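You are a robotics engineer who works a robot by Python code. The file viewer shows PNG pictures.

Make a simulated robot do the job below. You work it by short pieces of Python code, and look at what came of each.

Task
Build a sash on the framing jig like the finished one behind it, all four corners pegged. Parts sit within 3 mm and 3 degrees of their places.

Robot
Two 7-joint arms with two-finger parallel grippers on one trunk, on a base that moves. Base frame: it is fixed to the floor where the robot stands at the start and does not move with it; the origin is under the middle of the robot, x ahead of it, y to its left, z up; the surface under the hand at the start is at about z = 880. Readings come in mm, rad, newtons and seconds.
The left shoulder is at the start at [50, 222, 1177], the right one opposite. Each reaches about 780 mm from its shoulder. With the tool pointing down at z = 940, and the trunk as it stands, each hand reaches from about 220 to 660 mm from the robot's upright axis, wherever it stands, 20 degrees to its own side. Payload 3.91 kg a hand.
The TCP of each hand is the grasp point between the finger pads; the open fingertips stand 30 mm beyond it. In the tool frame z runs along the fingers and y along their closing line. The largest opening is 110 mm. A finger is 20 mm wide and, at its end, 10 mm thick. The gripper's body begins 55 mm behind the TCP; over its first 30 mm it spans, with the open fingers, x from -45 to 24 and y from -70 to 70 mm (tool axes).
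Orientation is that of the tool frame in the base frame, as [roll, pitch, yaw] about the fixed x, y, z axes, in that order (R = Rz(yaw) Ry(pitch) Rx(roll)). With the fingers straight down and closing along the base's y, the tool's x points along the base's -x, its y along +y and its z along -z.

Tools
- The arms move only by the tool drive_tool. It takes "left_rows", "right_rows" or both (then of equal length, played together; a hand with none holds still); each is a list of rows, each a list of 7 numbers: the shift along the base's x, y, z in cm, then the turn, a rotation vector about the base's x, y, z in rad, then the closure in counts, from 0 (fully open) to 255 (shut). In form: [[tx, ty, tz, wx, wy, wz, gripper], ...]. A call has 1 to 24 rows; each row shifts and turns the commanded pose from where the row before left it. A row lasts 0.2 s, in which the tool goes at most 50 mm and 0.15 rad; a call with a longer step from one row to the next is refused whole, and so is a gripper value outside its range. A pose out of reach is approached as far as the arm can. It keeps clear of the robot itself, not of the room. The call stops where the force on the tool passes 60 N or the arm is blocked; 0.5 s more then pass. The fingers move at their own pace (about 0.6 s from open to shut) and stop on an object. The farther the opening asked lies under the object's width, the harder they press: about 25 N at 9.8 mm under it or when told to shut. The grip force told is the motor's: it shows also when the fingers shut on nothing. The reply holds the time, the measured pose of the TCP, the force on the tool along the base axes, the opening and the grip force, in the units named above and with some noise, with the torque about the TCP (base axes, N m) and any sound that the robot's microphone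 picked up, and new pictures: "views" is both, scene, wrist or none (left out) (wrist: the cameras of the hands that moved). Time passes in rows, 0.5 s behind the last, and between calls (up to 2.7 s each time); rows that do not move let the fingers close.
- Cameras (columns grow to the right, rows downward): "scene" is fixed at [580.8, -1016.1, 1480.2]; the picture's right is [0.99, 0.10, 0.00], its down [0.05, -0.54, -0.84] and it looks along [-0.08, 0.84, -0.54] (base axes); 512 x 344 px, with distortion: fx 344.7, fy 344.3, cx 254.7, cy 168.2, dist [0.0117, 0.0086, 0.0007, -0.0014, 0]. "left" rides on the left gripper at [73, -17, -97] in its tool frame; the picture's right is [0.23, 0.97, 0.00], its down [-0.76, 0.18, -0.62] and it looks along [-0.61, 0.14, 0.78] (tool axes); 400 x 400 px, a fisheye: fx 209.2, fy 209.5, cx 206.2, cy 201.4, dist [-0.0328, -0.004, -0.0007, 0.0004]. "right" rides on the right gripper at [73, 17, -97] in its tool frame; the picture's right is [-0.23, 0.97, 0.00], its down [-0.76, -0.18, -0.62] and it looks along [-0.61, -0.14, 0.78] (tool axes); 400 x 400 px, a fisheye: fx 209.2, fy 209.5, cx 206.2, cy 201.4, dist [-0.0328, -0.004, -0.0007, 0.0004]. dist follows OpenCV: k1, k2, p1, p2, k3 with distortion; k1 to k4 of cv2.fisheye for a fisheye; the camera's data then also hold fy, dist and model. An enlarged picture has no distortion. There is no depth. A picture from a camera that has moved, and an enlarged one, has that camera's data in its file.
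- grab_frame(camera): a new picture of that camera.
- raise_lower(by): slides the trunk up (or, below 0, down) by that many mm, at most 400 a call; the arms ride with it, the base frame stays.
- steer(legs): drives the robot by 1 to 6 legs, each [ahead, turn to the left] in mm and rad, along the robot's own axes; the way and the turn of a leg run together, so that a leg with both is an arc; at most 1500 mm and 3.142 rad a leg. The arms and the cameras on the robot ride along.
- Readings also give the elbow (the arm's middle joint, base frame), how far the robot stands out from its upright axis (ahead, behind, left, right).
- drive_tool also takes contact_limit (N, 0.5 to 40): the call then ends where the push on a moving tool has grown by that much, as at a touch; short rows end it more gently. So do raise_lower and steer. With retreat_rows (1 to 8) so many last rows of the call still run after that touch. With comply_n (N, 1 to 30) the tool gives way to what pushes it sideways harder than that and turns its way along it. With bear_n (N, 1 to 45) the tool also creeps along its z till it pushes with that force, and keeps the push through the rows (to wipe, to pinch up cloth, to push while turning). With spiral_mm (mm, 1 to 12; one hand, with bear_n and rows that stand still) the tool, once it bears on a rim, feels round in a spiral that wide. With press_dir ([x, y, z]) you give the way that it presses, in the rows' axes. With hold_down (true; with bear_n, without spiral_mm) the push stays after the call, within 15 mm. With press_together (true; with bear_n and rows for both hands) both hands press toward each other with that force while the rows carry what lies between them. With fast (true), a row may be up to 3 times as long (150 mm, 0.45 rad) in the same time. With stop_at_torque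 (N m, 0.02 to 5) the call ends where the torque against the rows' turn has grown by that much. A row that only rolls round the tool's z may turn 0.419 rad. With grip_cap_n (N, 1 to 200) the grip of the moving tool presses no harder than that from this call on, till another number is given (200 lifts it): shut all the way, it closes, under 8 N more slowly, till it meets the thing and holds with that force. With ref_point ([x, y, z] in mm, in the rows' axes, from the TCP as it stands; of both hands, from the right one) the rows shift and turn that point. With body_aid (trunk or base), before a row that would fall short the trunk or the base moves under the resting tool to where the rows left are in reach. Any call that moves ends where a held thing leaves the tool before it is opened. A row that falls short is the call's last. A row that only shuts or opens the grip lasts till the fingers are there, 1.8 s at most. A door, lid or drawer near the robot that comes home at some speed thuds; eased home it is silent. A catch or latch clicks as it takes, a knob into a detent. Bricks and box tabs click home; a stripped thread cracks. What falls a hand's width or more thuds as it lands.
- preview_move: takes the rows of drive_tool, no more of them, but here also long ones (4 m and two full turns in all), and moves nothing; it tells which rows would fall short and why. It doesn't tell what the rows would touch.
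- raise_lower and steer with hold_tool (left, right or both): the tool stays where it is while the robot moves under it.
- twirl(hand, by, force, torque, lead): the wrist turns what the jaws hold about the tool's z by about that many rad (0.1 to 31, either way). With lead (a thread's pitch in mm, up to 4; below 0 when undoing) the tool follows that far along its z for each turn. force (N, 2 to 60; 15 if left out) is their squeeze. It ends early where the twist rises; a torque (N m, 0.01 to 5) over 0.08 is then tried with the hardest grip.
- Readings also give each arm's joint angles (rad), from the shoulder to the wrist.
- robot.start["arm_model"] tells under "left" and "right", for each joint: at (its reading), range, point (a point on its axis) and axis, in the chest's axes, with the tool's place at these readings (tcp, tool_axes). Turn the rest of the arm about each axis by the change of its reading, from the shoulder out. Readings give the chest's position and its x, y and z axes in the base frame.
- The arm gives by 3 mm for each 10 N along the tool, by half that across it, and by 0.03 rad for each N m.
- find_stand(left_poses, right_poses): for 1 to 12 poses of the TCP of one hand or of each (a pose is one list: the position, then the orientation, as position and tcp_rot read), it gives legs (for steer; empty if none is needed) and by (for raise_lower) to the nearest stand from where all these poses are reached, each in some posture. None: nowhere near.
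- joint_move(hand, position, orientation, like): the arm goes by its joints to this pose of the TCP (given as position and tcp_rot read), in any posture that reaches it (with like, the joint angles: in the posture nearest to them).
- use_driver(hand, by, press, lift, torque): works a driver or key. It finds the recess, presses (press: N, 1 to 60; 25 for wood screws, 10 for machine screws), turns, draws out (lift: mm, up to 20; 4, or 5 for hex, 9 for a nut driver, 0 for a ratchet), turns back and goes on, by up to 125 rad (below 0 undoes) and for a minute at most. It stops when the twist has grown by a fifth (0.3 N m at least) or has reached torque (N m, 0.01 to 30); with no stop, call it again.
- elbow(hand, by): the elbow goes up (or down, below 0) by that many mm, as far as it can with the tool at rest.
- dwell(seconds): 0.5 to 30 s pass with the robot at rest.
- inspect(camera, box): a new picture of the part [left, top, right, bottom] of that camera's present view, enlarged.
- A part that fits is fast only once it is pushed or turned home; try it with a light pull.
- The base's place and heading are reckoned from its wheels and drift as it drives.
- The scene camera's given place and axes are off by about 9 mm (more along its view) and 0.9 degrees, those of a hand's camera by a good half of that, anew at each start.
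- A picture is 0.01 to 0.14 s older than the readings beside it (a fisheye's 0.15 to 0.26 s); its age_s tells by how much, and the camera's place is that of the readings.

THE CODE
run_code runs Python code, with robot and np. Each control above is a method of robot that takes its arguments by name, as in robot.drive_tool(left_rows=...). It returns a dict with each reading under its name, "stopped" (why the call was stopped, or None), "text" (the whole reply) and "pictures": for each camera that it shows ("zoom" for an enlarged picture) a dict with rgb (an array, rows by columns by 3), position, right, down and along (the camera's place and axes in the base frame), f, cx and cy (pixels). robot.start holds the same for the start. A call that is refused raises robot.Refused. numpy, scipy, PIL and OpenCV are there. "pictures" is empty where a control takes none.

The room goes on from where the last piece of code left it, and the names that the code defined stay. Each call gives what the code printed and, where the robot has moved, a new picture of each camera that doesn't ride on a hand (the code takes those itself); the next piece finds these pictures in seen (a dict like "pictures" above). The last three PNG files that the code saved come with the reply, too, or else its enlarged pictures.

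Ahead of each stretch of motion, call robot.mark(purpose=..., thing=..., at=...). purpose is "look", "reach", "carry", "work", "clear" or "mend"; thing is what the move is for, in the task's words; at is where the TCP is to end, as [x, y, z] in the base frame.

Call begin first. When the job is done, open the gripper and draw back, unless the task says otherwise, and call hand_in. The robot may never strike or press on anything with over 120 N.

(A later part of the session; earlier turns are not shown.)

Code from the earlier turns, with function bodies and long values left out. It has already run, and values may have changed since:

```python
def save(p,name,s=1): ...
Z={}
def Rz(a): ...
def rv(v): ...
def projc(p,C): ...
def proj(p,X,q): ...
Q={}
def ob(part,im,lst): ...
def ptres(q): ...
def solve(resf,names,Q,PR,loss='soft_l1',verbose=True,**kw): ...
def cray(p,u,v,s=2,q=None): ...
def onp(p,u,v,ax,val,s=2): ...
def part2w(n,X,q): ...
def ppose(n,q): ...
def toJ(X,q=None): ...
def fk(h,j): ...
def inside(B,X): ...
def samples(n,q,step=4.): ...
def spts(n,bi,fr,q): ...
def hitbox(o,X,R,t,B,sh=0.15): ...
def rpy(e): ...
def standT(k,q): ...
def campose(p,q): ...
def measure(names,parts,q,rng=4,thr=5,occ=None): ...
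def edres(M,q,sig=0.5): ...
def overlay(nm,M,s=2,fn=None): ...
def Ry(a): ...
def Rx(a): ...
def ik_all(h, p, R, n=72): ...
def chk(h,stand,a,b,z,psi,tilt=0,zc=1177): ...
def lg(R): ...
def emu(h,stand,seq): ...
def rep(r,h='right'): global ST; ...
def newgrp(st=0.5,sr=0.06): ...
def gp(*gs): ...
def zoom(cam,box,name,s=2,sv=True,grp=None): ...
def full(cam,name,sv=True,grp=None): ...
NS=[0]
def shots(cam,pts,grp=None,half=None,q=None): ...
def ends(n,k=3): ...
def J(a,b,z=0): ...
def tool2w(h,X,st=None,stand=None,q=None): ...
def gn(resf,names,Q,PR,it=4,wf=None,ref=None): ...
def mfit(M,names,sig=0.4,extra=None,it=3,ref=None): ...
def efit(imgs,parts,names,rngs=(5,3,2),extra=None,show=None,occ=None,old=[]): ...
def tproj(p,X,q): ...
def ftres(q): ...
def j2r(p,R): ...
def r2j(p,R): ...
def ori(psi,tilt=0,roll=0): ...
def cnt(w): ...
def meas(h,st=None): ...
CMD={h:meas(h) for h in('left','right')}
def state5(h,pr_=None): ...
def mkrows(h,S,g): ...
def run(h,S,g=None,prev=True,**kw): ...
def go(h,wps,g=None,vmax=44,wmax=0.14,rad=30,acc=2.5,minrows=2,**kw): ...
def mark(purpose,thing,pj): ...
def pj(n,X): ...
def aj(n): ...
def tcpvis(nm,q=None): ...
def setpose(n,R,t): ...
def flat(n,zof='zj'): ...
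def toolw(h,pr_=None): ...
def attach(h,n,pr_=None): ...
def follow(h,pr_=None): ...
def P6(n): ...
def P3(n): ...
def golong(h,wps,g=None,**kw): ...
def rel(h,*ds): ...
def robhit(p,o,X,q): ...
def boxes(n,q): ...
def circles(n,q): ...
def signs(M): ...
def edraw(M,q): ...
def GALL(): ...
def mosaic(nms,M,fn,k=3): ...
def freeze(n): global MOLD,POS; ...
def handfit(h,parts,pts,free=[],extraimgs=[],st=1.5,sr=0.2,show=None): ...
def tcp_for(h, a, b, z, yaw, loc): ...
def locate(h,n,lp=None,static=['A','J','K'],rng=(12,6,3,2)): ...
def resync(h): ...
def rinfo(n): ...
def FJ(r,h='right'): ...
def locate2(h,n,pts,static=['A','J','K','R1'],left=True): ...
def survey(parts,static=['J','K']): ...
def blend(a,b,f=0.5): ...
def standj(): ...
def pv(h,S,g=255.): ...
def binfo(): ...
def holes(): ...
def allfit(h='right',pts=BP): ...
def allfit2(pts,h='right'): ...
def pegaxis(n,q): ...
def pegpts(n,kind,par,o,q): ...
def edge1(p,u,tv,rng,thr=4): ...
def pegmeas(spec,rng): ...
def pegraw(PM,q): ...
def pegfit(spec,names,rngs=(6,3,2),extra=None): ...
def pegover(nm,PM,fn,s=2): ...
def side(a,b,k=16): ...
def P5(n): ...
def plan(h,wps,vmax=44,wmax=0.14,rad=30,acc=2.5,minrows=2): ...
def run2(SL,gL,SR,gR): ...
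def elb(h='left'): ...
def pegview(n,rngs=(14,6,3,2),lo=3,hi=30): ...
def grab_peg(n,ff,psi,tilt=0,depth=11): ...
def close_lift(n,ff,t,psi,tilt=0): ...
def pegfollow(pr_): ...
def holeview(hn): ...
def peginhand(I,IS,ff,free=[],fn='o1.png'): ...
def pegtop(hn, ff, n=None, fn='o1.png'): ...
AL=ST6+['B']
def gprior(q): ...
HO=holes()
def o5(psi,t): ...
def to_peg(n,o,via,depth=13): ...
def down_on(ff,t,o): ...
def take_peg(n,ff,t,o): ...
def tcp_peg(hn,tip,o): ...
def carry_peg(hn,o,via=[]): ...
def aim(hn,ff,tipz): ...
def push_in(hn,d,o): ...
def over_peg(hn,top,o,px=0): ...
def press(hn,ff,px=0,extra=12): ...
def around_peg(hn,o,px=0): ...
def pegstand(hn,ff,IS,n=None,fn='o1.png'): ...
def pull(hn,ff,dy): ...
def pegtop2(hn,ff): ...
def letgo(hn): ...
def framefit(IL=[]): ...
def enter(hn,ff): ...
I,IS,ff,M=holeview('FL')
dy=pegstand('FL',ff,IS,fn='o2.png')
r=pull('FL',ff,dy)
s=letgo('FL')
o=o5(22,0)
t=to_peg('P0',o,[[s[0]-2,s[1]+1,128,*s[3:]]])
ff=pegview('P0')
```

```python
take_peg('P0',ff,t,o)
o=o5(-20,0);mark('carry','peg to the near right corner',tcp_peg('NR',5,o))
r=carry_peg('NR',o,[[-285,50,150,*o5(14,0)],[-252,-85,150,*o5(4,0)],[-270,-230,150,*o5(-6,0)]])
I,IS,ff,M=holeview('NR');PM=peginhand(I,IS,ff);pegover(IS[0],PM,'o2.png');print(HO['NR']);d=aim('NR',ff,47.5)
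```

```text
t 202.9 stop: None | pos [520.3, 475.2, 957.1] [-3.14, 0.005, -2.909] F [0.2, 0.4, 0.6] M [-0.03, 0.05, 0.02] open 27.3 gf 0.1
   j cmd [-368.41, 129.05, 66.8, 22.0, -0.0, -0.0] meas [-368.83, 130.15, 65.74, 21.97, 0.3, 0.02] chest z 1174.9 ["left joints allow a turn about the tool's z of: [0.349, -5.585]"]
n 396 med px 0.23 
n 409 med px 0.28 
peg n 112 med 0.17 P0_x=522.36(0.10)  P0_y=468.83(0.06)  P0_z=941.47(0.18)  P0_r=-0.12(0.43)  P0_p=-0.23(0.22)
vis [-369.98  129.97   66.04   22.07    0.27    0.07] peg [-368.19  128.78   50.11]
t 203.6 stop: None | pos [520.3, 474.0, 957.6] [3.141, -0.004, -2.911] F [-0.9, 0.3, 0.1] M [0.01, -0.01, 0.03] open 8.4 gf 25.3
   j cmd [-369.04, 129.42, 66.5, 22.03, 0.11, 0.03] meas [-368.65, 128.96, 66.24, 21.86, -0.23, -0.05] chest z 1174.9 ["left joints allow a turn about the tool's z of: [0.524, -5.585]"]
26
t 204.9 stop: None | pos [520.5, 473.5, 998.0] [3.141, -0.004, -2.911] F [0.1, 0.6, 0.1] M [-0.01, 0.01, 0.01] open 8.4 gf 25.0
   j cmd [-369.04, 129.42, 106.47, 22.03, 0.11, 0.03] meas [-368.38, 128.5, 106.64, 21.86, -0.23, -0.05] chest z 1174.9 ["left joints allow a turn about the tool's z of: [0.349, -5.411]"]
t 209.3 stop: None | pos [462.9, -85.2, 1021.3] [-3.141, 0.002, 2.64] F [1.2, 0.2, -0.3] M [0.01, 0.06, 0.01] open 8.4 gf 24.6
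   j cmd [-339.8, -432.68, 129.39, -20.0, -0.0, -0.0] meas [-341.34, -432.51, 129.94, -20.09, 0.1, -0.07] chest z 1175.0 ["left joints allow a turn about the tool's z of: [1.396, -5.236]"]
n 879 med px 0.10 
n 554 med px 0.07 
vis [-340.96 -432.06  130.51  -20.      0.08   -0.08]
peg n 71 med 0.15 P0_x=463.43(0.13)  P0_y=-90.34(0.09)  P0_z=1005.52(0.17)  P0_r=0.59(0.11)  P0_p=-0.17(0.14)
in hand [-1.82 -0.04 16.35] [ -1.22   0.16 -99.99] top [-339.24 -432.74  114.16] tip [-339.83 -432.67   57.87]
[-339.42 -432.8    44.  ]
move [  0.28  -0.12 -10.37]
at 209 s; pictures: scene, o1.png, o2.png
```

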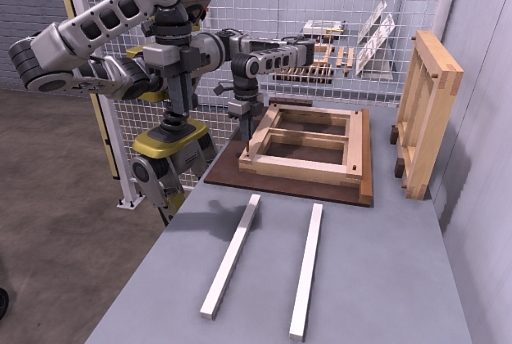

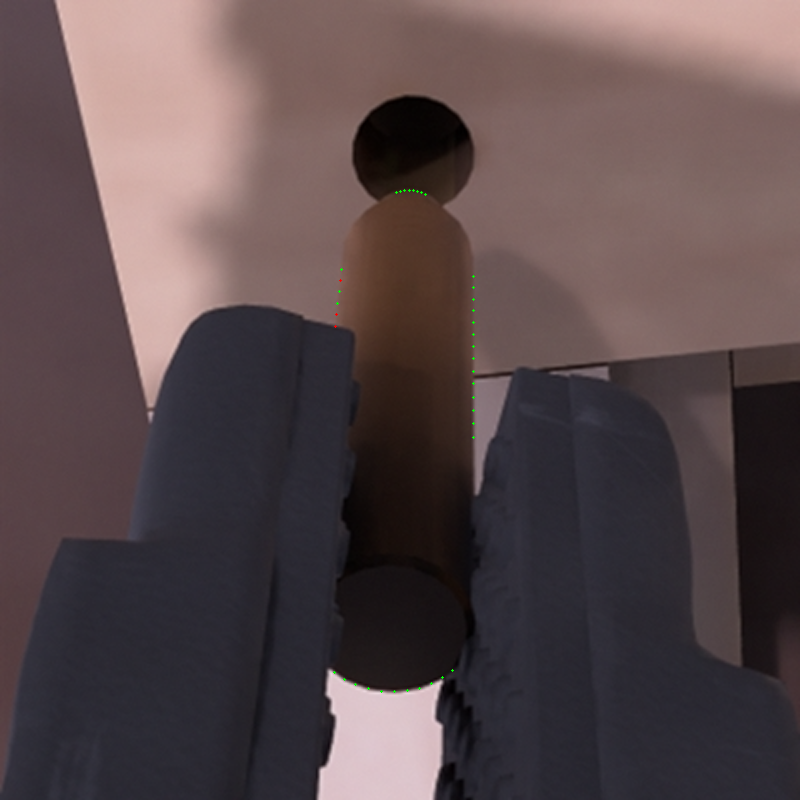

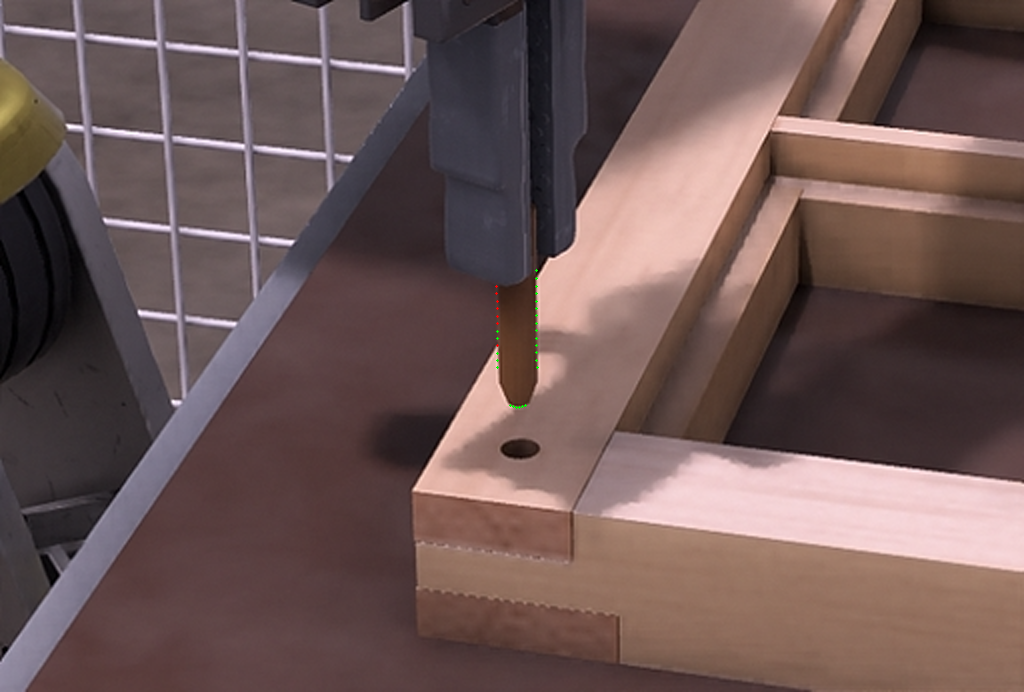

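```python
r=enter('NR',ff)
I,IS,ff,M=holeview('NR');d=aim('NR',ff,5.5);overlay(I[0],M,fn='o2.png')
assert r['stopped'] is None and np.abs(d[:2]).max()<2 and abs(FJ(r,'left')[2])<3
r=push_in('NR',d,o)
I,IS,ff,M=holeview('NR');pegtop('NR',ff);save(Z[IS[0]],'o3.png',2)
```

```text
move [  0.28  -0.12 -17.37]
t 210.9 stop: None | pos [465.5, -86.7, 1002.6] [3.141, -0.002, 2.64] F [-2.4, 0.7, 1.9] M [0.03, 0.13, 0.01] open 8.4 gf 24.4
   j cmd [-340.79, -432.14, 113.15, -20.0, 0.08, -0.08] meas [-338.54, -433.6, 111.24, -20.09, -0.1, 0.07] chest z 1175.0 ["left joints allow a turn about the tool's z of: [1.396, -4.538]"]
[-2.48  0.33  1.9 ]
n 790 med px 0.11 
n 535 med px 0.10 
vis [-339.22 -433.56  112.38  -20.01   -0.07    0.01]
move [ -1.29   1.28 -34.23]
t 213.7 stop: None | pos [463.9, -85.6, 970.9] [-3.139, 0.001, 2.641] F [-2.3, -0.5, 7.9] M [-0.04, 0.04, -0.02] open 8.5 gf 24.9
   j cmd [-340.12, -432.66, 76.65, -20.01, -0.07, 0.01] meas [-340.29, -432.76, 79.54, -20.04, 0.0, -0.16] chest z 1173.6 ["left joints allow a turn about the tool's z of: [1.396, -4.538]"]
[-2.2  -0.84  7.9 ]
n 585 med px 0.14 
n 210 med px 0.08 
vis [-339.97 -432.18   79.52  -20.05    0.08   -0.29]
peg n 14 med 0.31 P0_z=955.97(0.09)
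proud by hand 19.18, by picture 20.61
at 214 s; pictures: scene, o2.png, o1.png, o3.png
```

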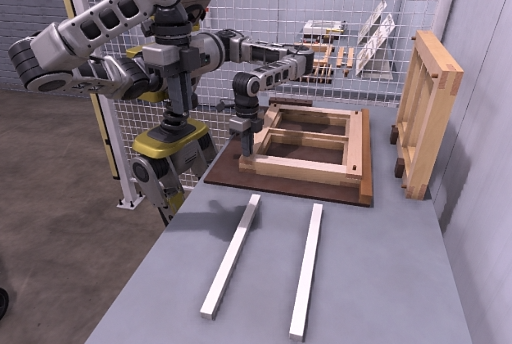

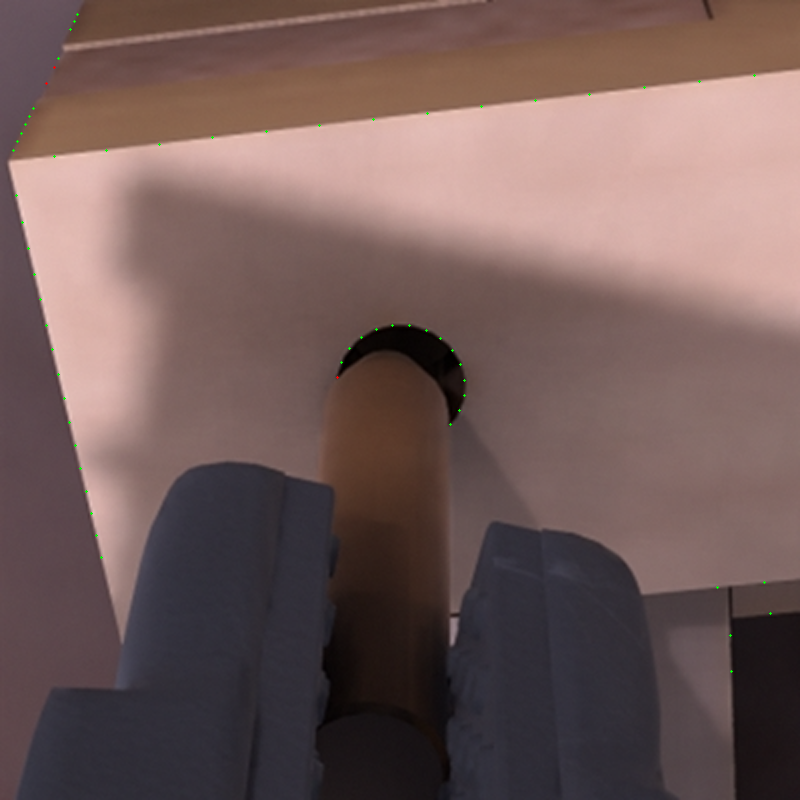

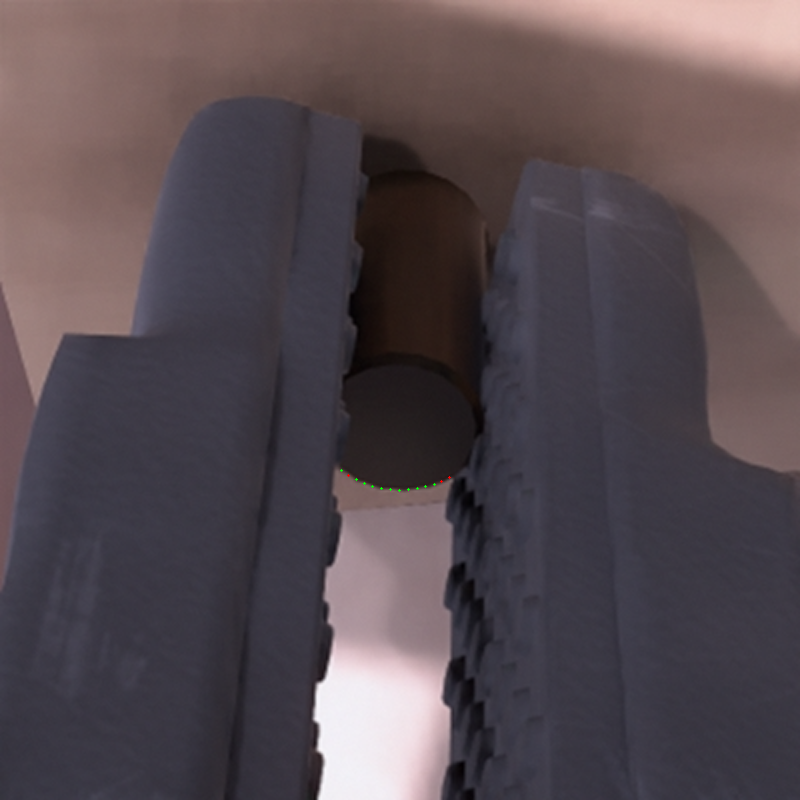

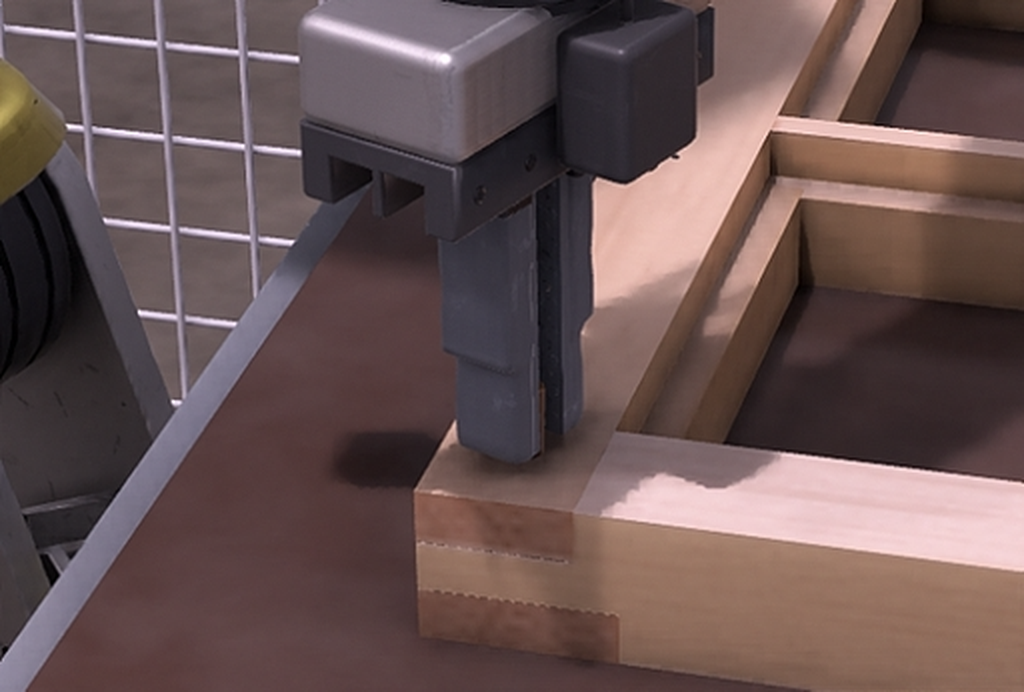

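```python
r=over_peg('NR',64.6,o)
I,IS,ff,M=holeview('NR');assert r['left_opening']<2
r=press('NR',ff,0,13)
I,IS,ff,M=holeview('NR');s=state5('left',tcpvis(ff));print(s[:3]+ori(*s[3:])@[0,0,30]);save(Z[IS[0]],'o3.png',2)
```

```text
t 215.3 stop: None | pos [465.1, -86.4, 989.8] [3.137, -0.005, 2.637] F [0.1, -1.2, 0.2] M [0.03, -0.01, -0.04] open 0.0 gf 19.6
   j cmd [-339.42, -432.8, 99.6, -20.0, -0.0, -0.0] meas [-338.98, -433.37, 98.44, -20.27, -0.18, 0.35] chest z 1174.6 ["left joints allow a turn about the tool's z of: [1.396, -4.538]"]
n 732 med px 0.14 
n 246 med px 0.08 
vis [-339.15 -432.27   99.05  -20.11   -0.06    0.28]
tip [-339.18 -432.13   69.05] stroke -25.447316842319772
t 218.1 stop: None | pos [463.6, -86.3, 977.5] [3.14, 0.004, 2.639] F [1.3, 2.8, 31.3] M [0.15, 0.01, -0.01] open 0.0 gf 19.6
   j cmd [-339.32, -432.75, 73.6, -20.11, -0.06, 0.28] meas [-340.48, -433.49, 86.14, -20.15, 0.25, 0.01] chest z 1175.0 ["left joints allow a turn about the tool's z of: [1.396, -4.538]", 'heard: snap']
[ 0.86  2.96 31.3 ]
n 623 med px 0.16 
n 208 med px 0.08 
vis [-339.55 -433.25   86.67  -20.13    0.18    0.06]
[-339.45 -433.22   56.67]
at 218 s; pictures: scene, o3.png
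```

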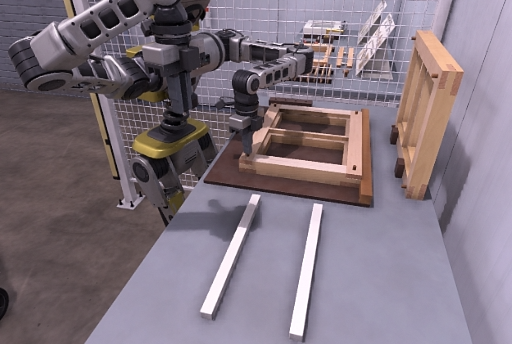

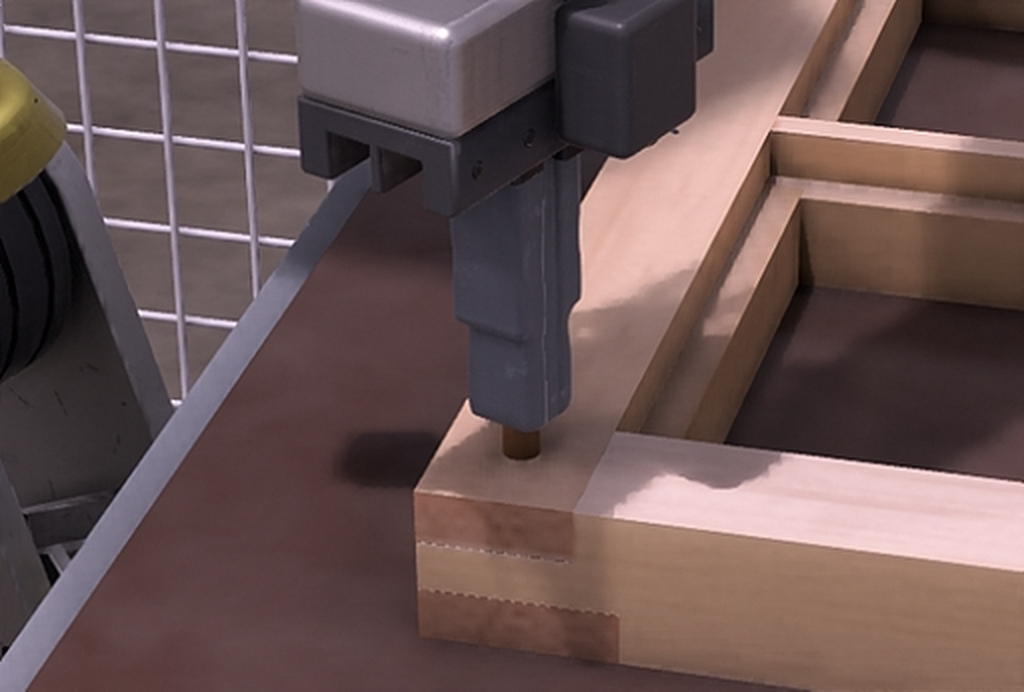

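```python
r=around_peg('NR',o);print(FJ(r,'left'))
I,IS,ff,M=holeview('NR');dy=pegstand('NR',ff,IS,fn='o2.png');assert abs(dy)<2.5 and r['stopped'] is None
r=pull('NR',ff,dy)
```

```text
t 220.6 stop: None | pos [465.6, -86.8, 967.1] [-3.14, 0.006, 2.639] F [-0.1, 0.5, -0.3] M [0.0, -0.01, 0.01] open 20.2 gf 0.1
   j cmd [-339.42, -432.8, 77.0, -20.0, 0.0, 0.0] meas [-338.43, -433.69, 75.74, -20.15, 0.29, -0.2] chest z 1174.4 ["left joints allow a turn about the tool's z of: [1.396, -4.538]"]
[-0.17  0.48 -0.3 ]
n 575 med px 0.14 
n 222 med px 0.07 
vis [-338.43 -433.29   77.64  -20.08    0.23   -0.21]
peg n 35 med 0.47 P0_x=463.10(0.27)  P0_y=-90.95(0.11)  P0_z=947.46(0.43)
peg [-339.47 -433.39   56.1 ] dy -0.40180829704761767
t 222.8 stop: None | pos [465.4, -86.3, 969.5] [-3.14, 0.006, 2.639] F [-0.9, 0.2, -5.3] M [-0.02, -0.01, -0.04] open 8.6 gf 25.0
   j cmd [-338.53, -433.56, 81.34, -20.08, 0.23, -0.21] meas [-338.7, -433.22, 78.14, -20.15, 0.29, -0.2] chest z 1174.4 ["left joints allow a turn about the tool's z of: [1.396, -4.538]"]
pull [-0.92  0.06 -5.3 ]
n 596 med px 0.13 
n 200 med px 0.11 
vis [-338.87 -433.06   77.02  -20.      0.25   -0.03]
peg n 14 med 0.38 P0_z=947.55(0.11)
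proud by hand 12.50, by picture 12.19
at 223 s; pictures: scene, o2.png, o1.png
```

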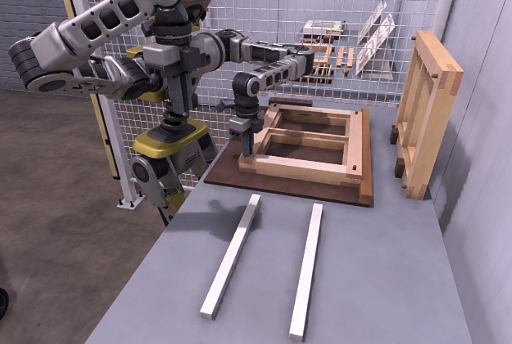

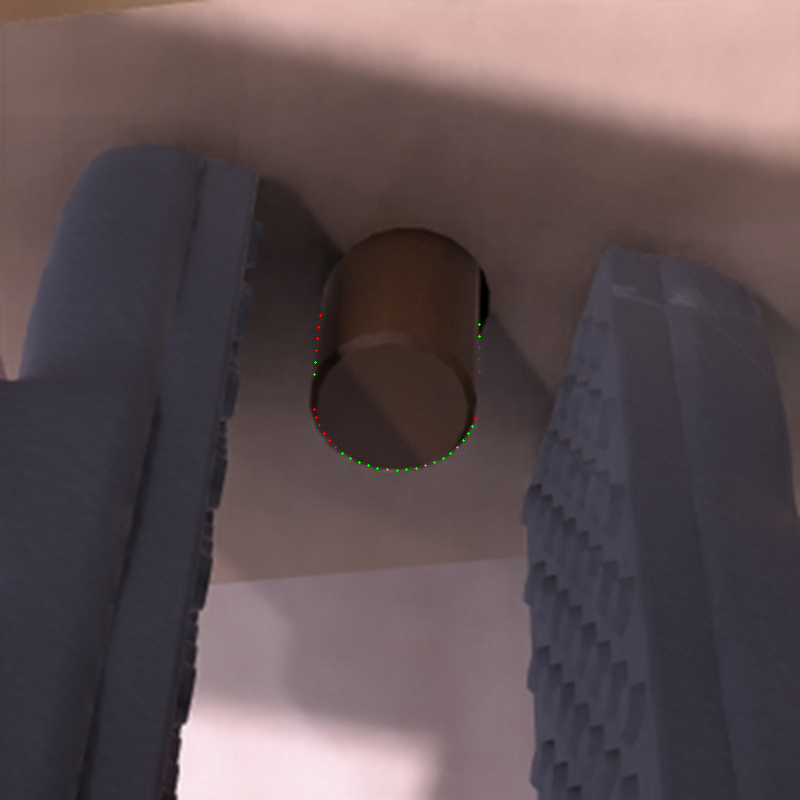

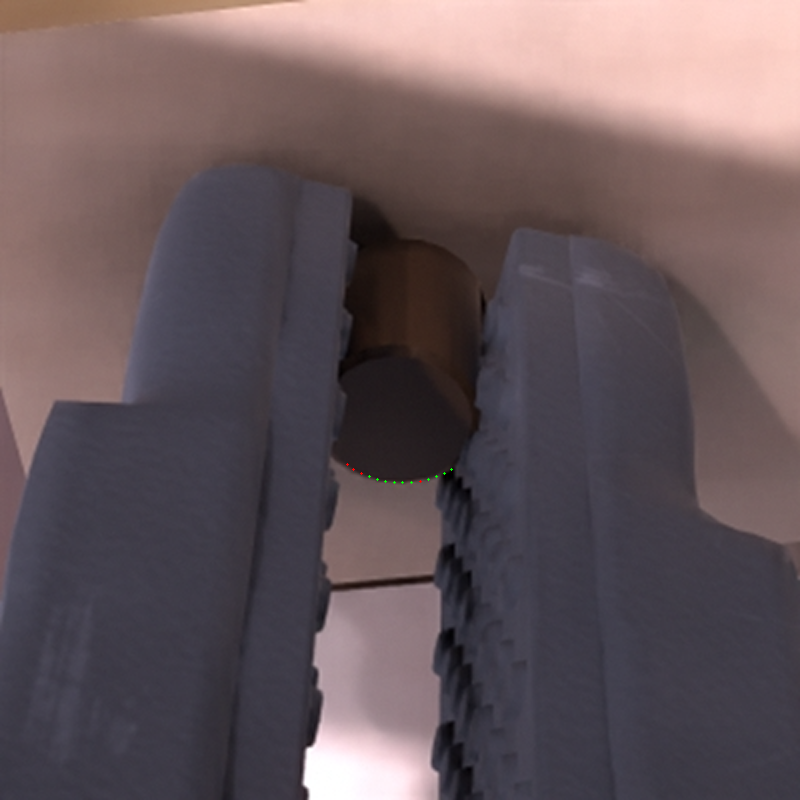

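```python
s=letgo('NR')
mark('clear','finished sash',[-290,-300,300])
SL=plan('left',[[s[0],s[1],150,*s[3:]],[-290,-300,300,-20]],acc=2.5);SL=np.r_[SL,[SL[-1]]*2]
CMD['right']=meas('right')
r=run2(SL,0.,np.array([state5('right')]),0.)
gl=newgrp(1.5,0.2);pts=[J(*h) for h in HO.values()]+[J(-30,-230,30),J(-330,-230,30),J(-180,-27,30),J(-180,-433,30),J(-300,129,10),J(-450,-230,0)]
IL=shots('left',pts,gl);fl='l%d_f'%NS[0];efit([fl],AL,gp(gl),(5,3),show=[]);efit(IL,AL,gp(gl),(8,4),show=[])
IS,IR,M=framefit(IL)
for n,loc,want,ya in[('A',[0,0,0],[0,-230],90),('B',[0,0,0],[-360,-230],-90),('R1',[0,0,0],[-180,0],180),('R2',[0,0,0],[-180,-460],0),('G',[0,0,0],[-180,-230],180)]:
    print(n,'off',(pj(n,loc)[:2]-want),'yaw off %.2f'%((aj(n)-ya+180)%360-180))
k0=[Q[k] for k in P3('K')+P3('M')];efit(IL+shots('scene',[J(-300,129,10),J(130,-460,0),J(130,-460,340),J(130,0,340)]),['K','M'],P3('K')+P3('M'),(4,2),show=[]);print('block, model moved',np.array([Q[k] for k in P3('K')+P3('M')])-k0)
zoom('scene',[215,90,395,210],'fin');overlay(fl,[],fn='o1.png');mosaic(IS[:4],[],'o2.png',2)
```

```text
t 223.7 stop: None | pos [465.5, -89.3, 968.9] [-3.141, 0.004, 2.639] F [-0.3, -1.0, 0.3] M [0.0, 0.03, -0.05] open 27.7 gf 0.0
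   j cmd [-338.53, -433.56, 77.94, -20.08, 0.23, -0.21] meas [-338.15, -436.18, 77.54, -20.15, 0.2, -0.11] chest z 1174.5 ["left joints allow a turn about the tool's z of: [1.396, -4.538]"]
t 226.0 stop: None | pos [534.7, 40.6, 1189.1] [3.139, 0.0, 2.638] F [-0.1, 0.4, 1.0] M [-0.03, 0.03, -0.02] open 109.8 gf 0.1
   j [-289.27 -297.35  297.74  -20.21    0.05    0.14] elbow [-256.27  -20.75  410.24]
t 226.0 stop: None | pos [375.0, -372.5, 1231.8] [-3.14, 0.003, 2.673] F [0.1, 0.1, 0.3] M [0.02, 0.02, -0.05] open 109.7 gf 0.1
   j [-385.05 -729.76  340.44  -18.2     0.13   -0.14] elbow [-638.98 -780.71  398.94]
n 2425 med px 0.15 
n 2461 med px 0.19 
n 2580 med px 0.15 
n 7806 med px 0.12 
FL [-21.17 -27.05  44.  ] tenon hole off [ 0.05 -0.22]
FR [ -21.26 -433.05   44.  ] tenon hole off [ 0.12 -0.37]
NL [-339.06  -27.52   44.  ] tenon hole off [-0.05  0.15]
NR [-339.01 -433.52   44.  ] tenon hole off [-0.13 -0.14]
A off [-0.22 -0.06] yaw off -0.01
B off [-0.04 -0.52] yaw off 0.01
R1 off [-0.12 -0.31] yaw off 0.02
R2 off [-0.12 -0.53] yaw off 0.04
G off [-0.13 -0.35] yaw off 0.04
n 1128 med px 0.09 
block, model moved [ 0.05 -0.13 -0.04  0.07  0.02  0.01]
at 226 s; pictures: scene, fin.png, o1.png, o2.png
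```

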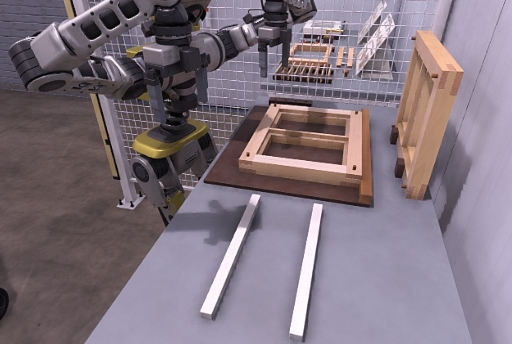

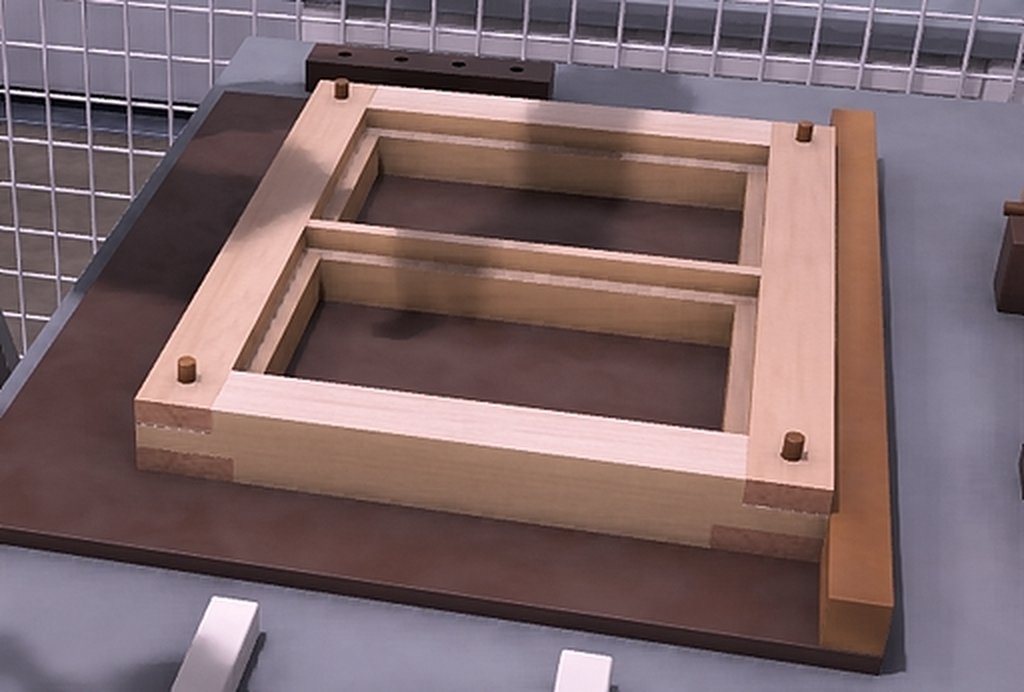

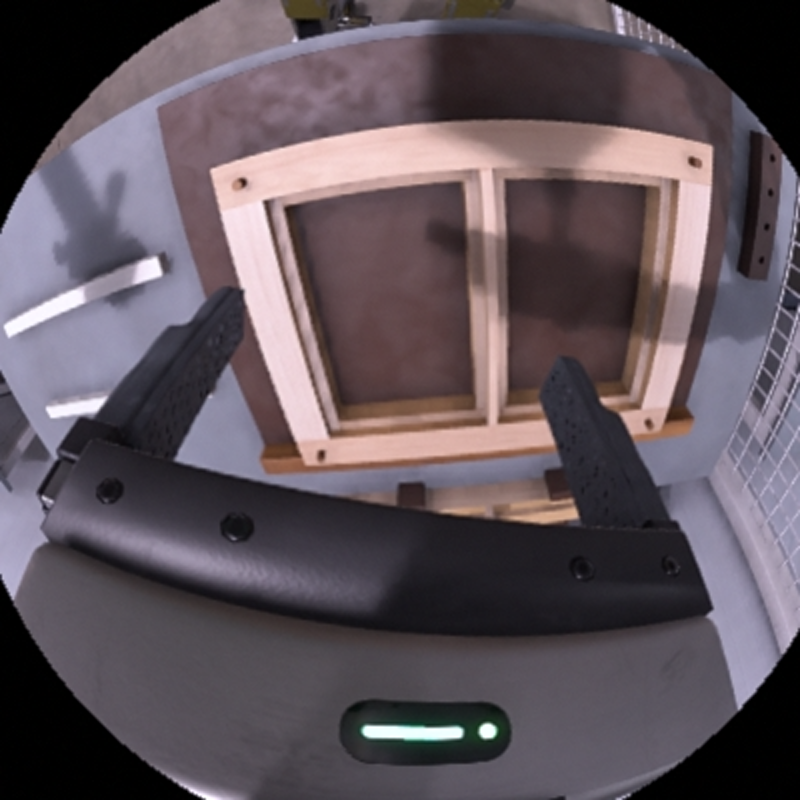

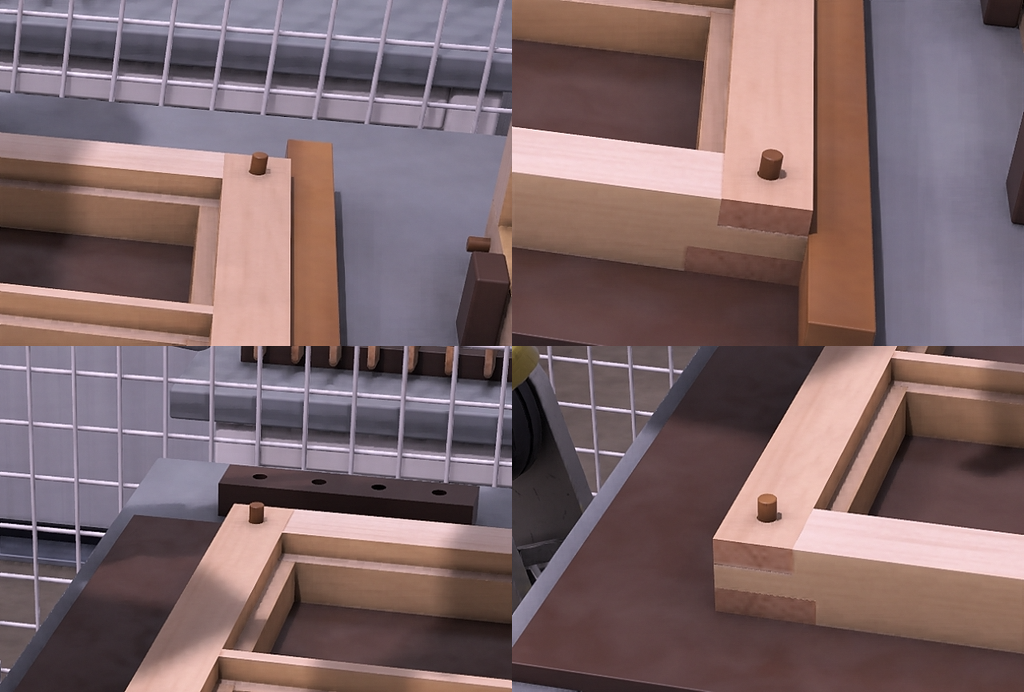

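Request:
hand_in()

```text
Handed in.
```

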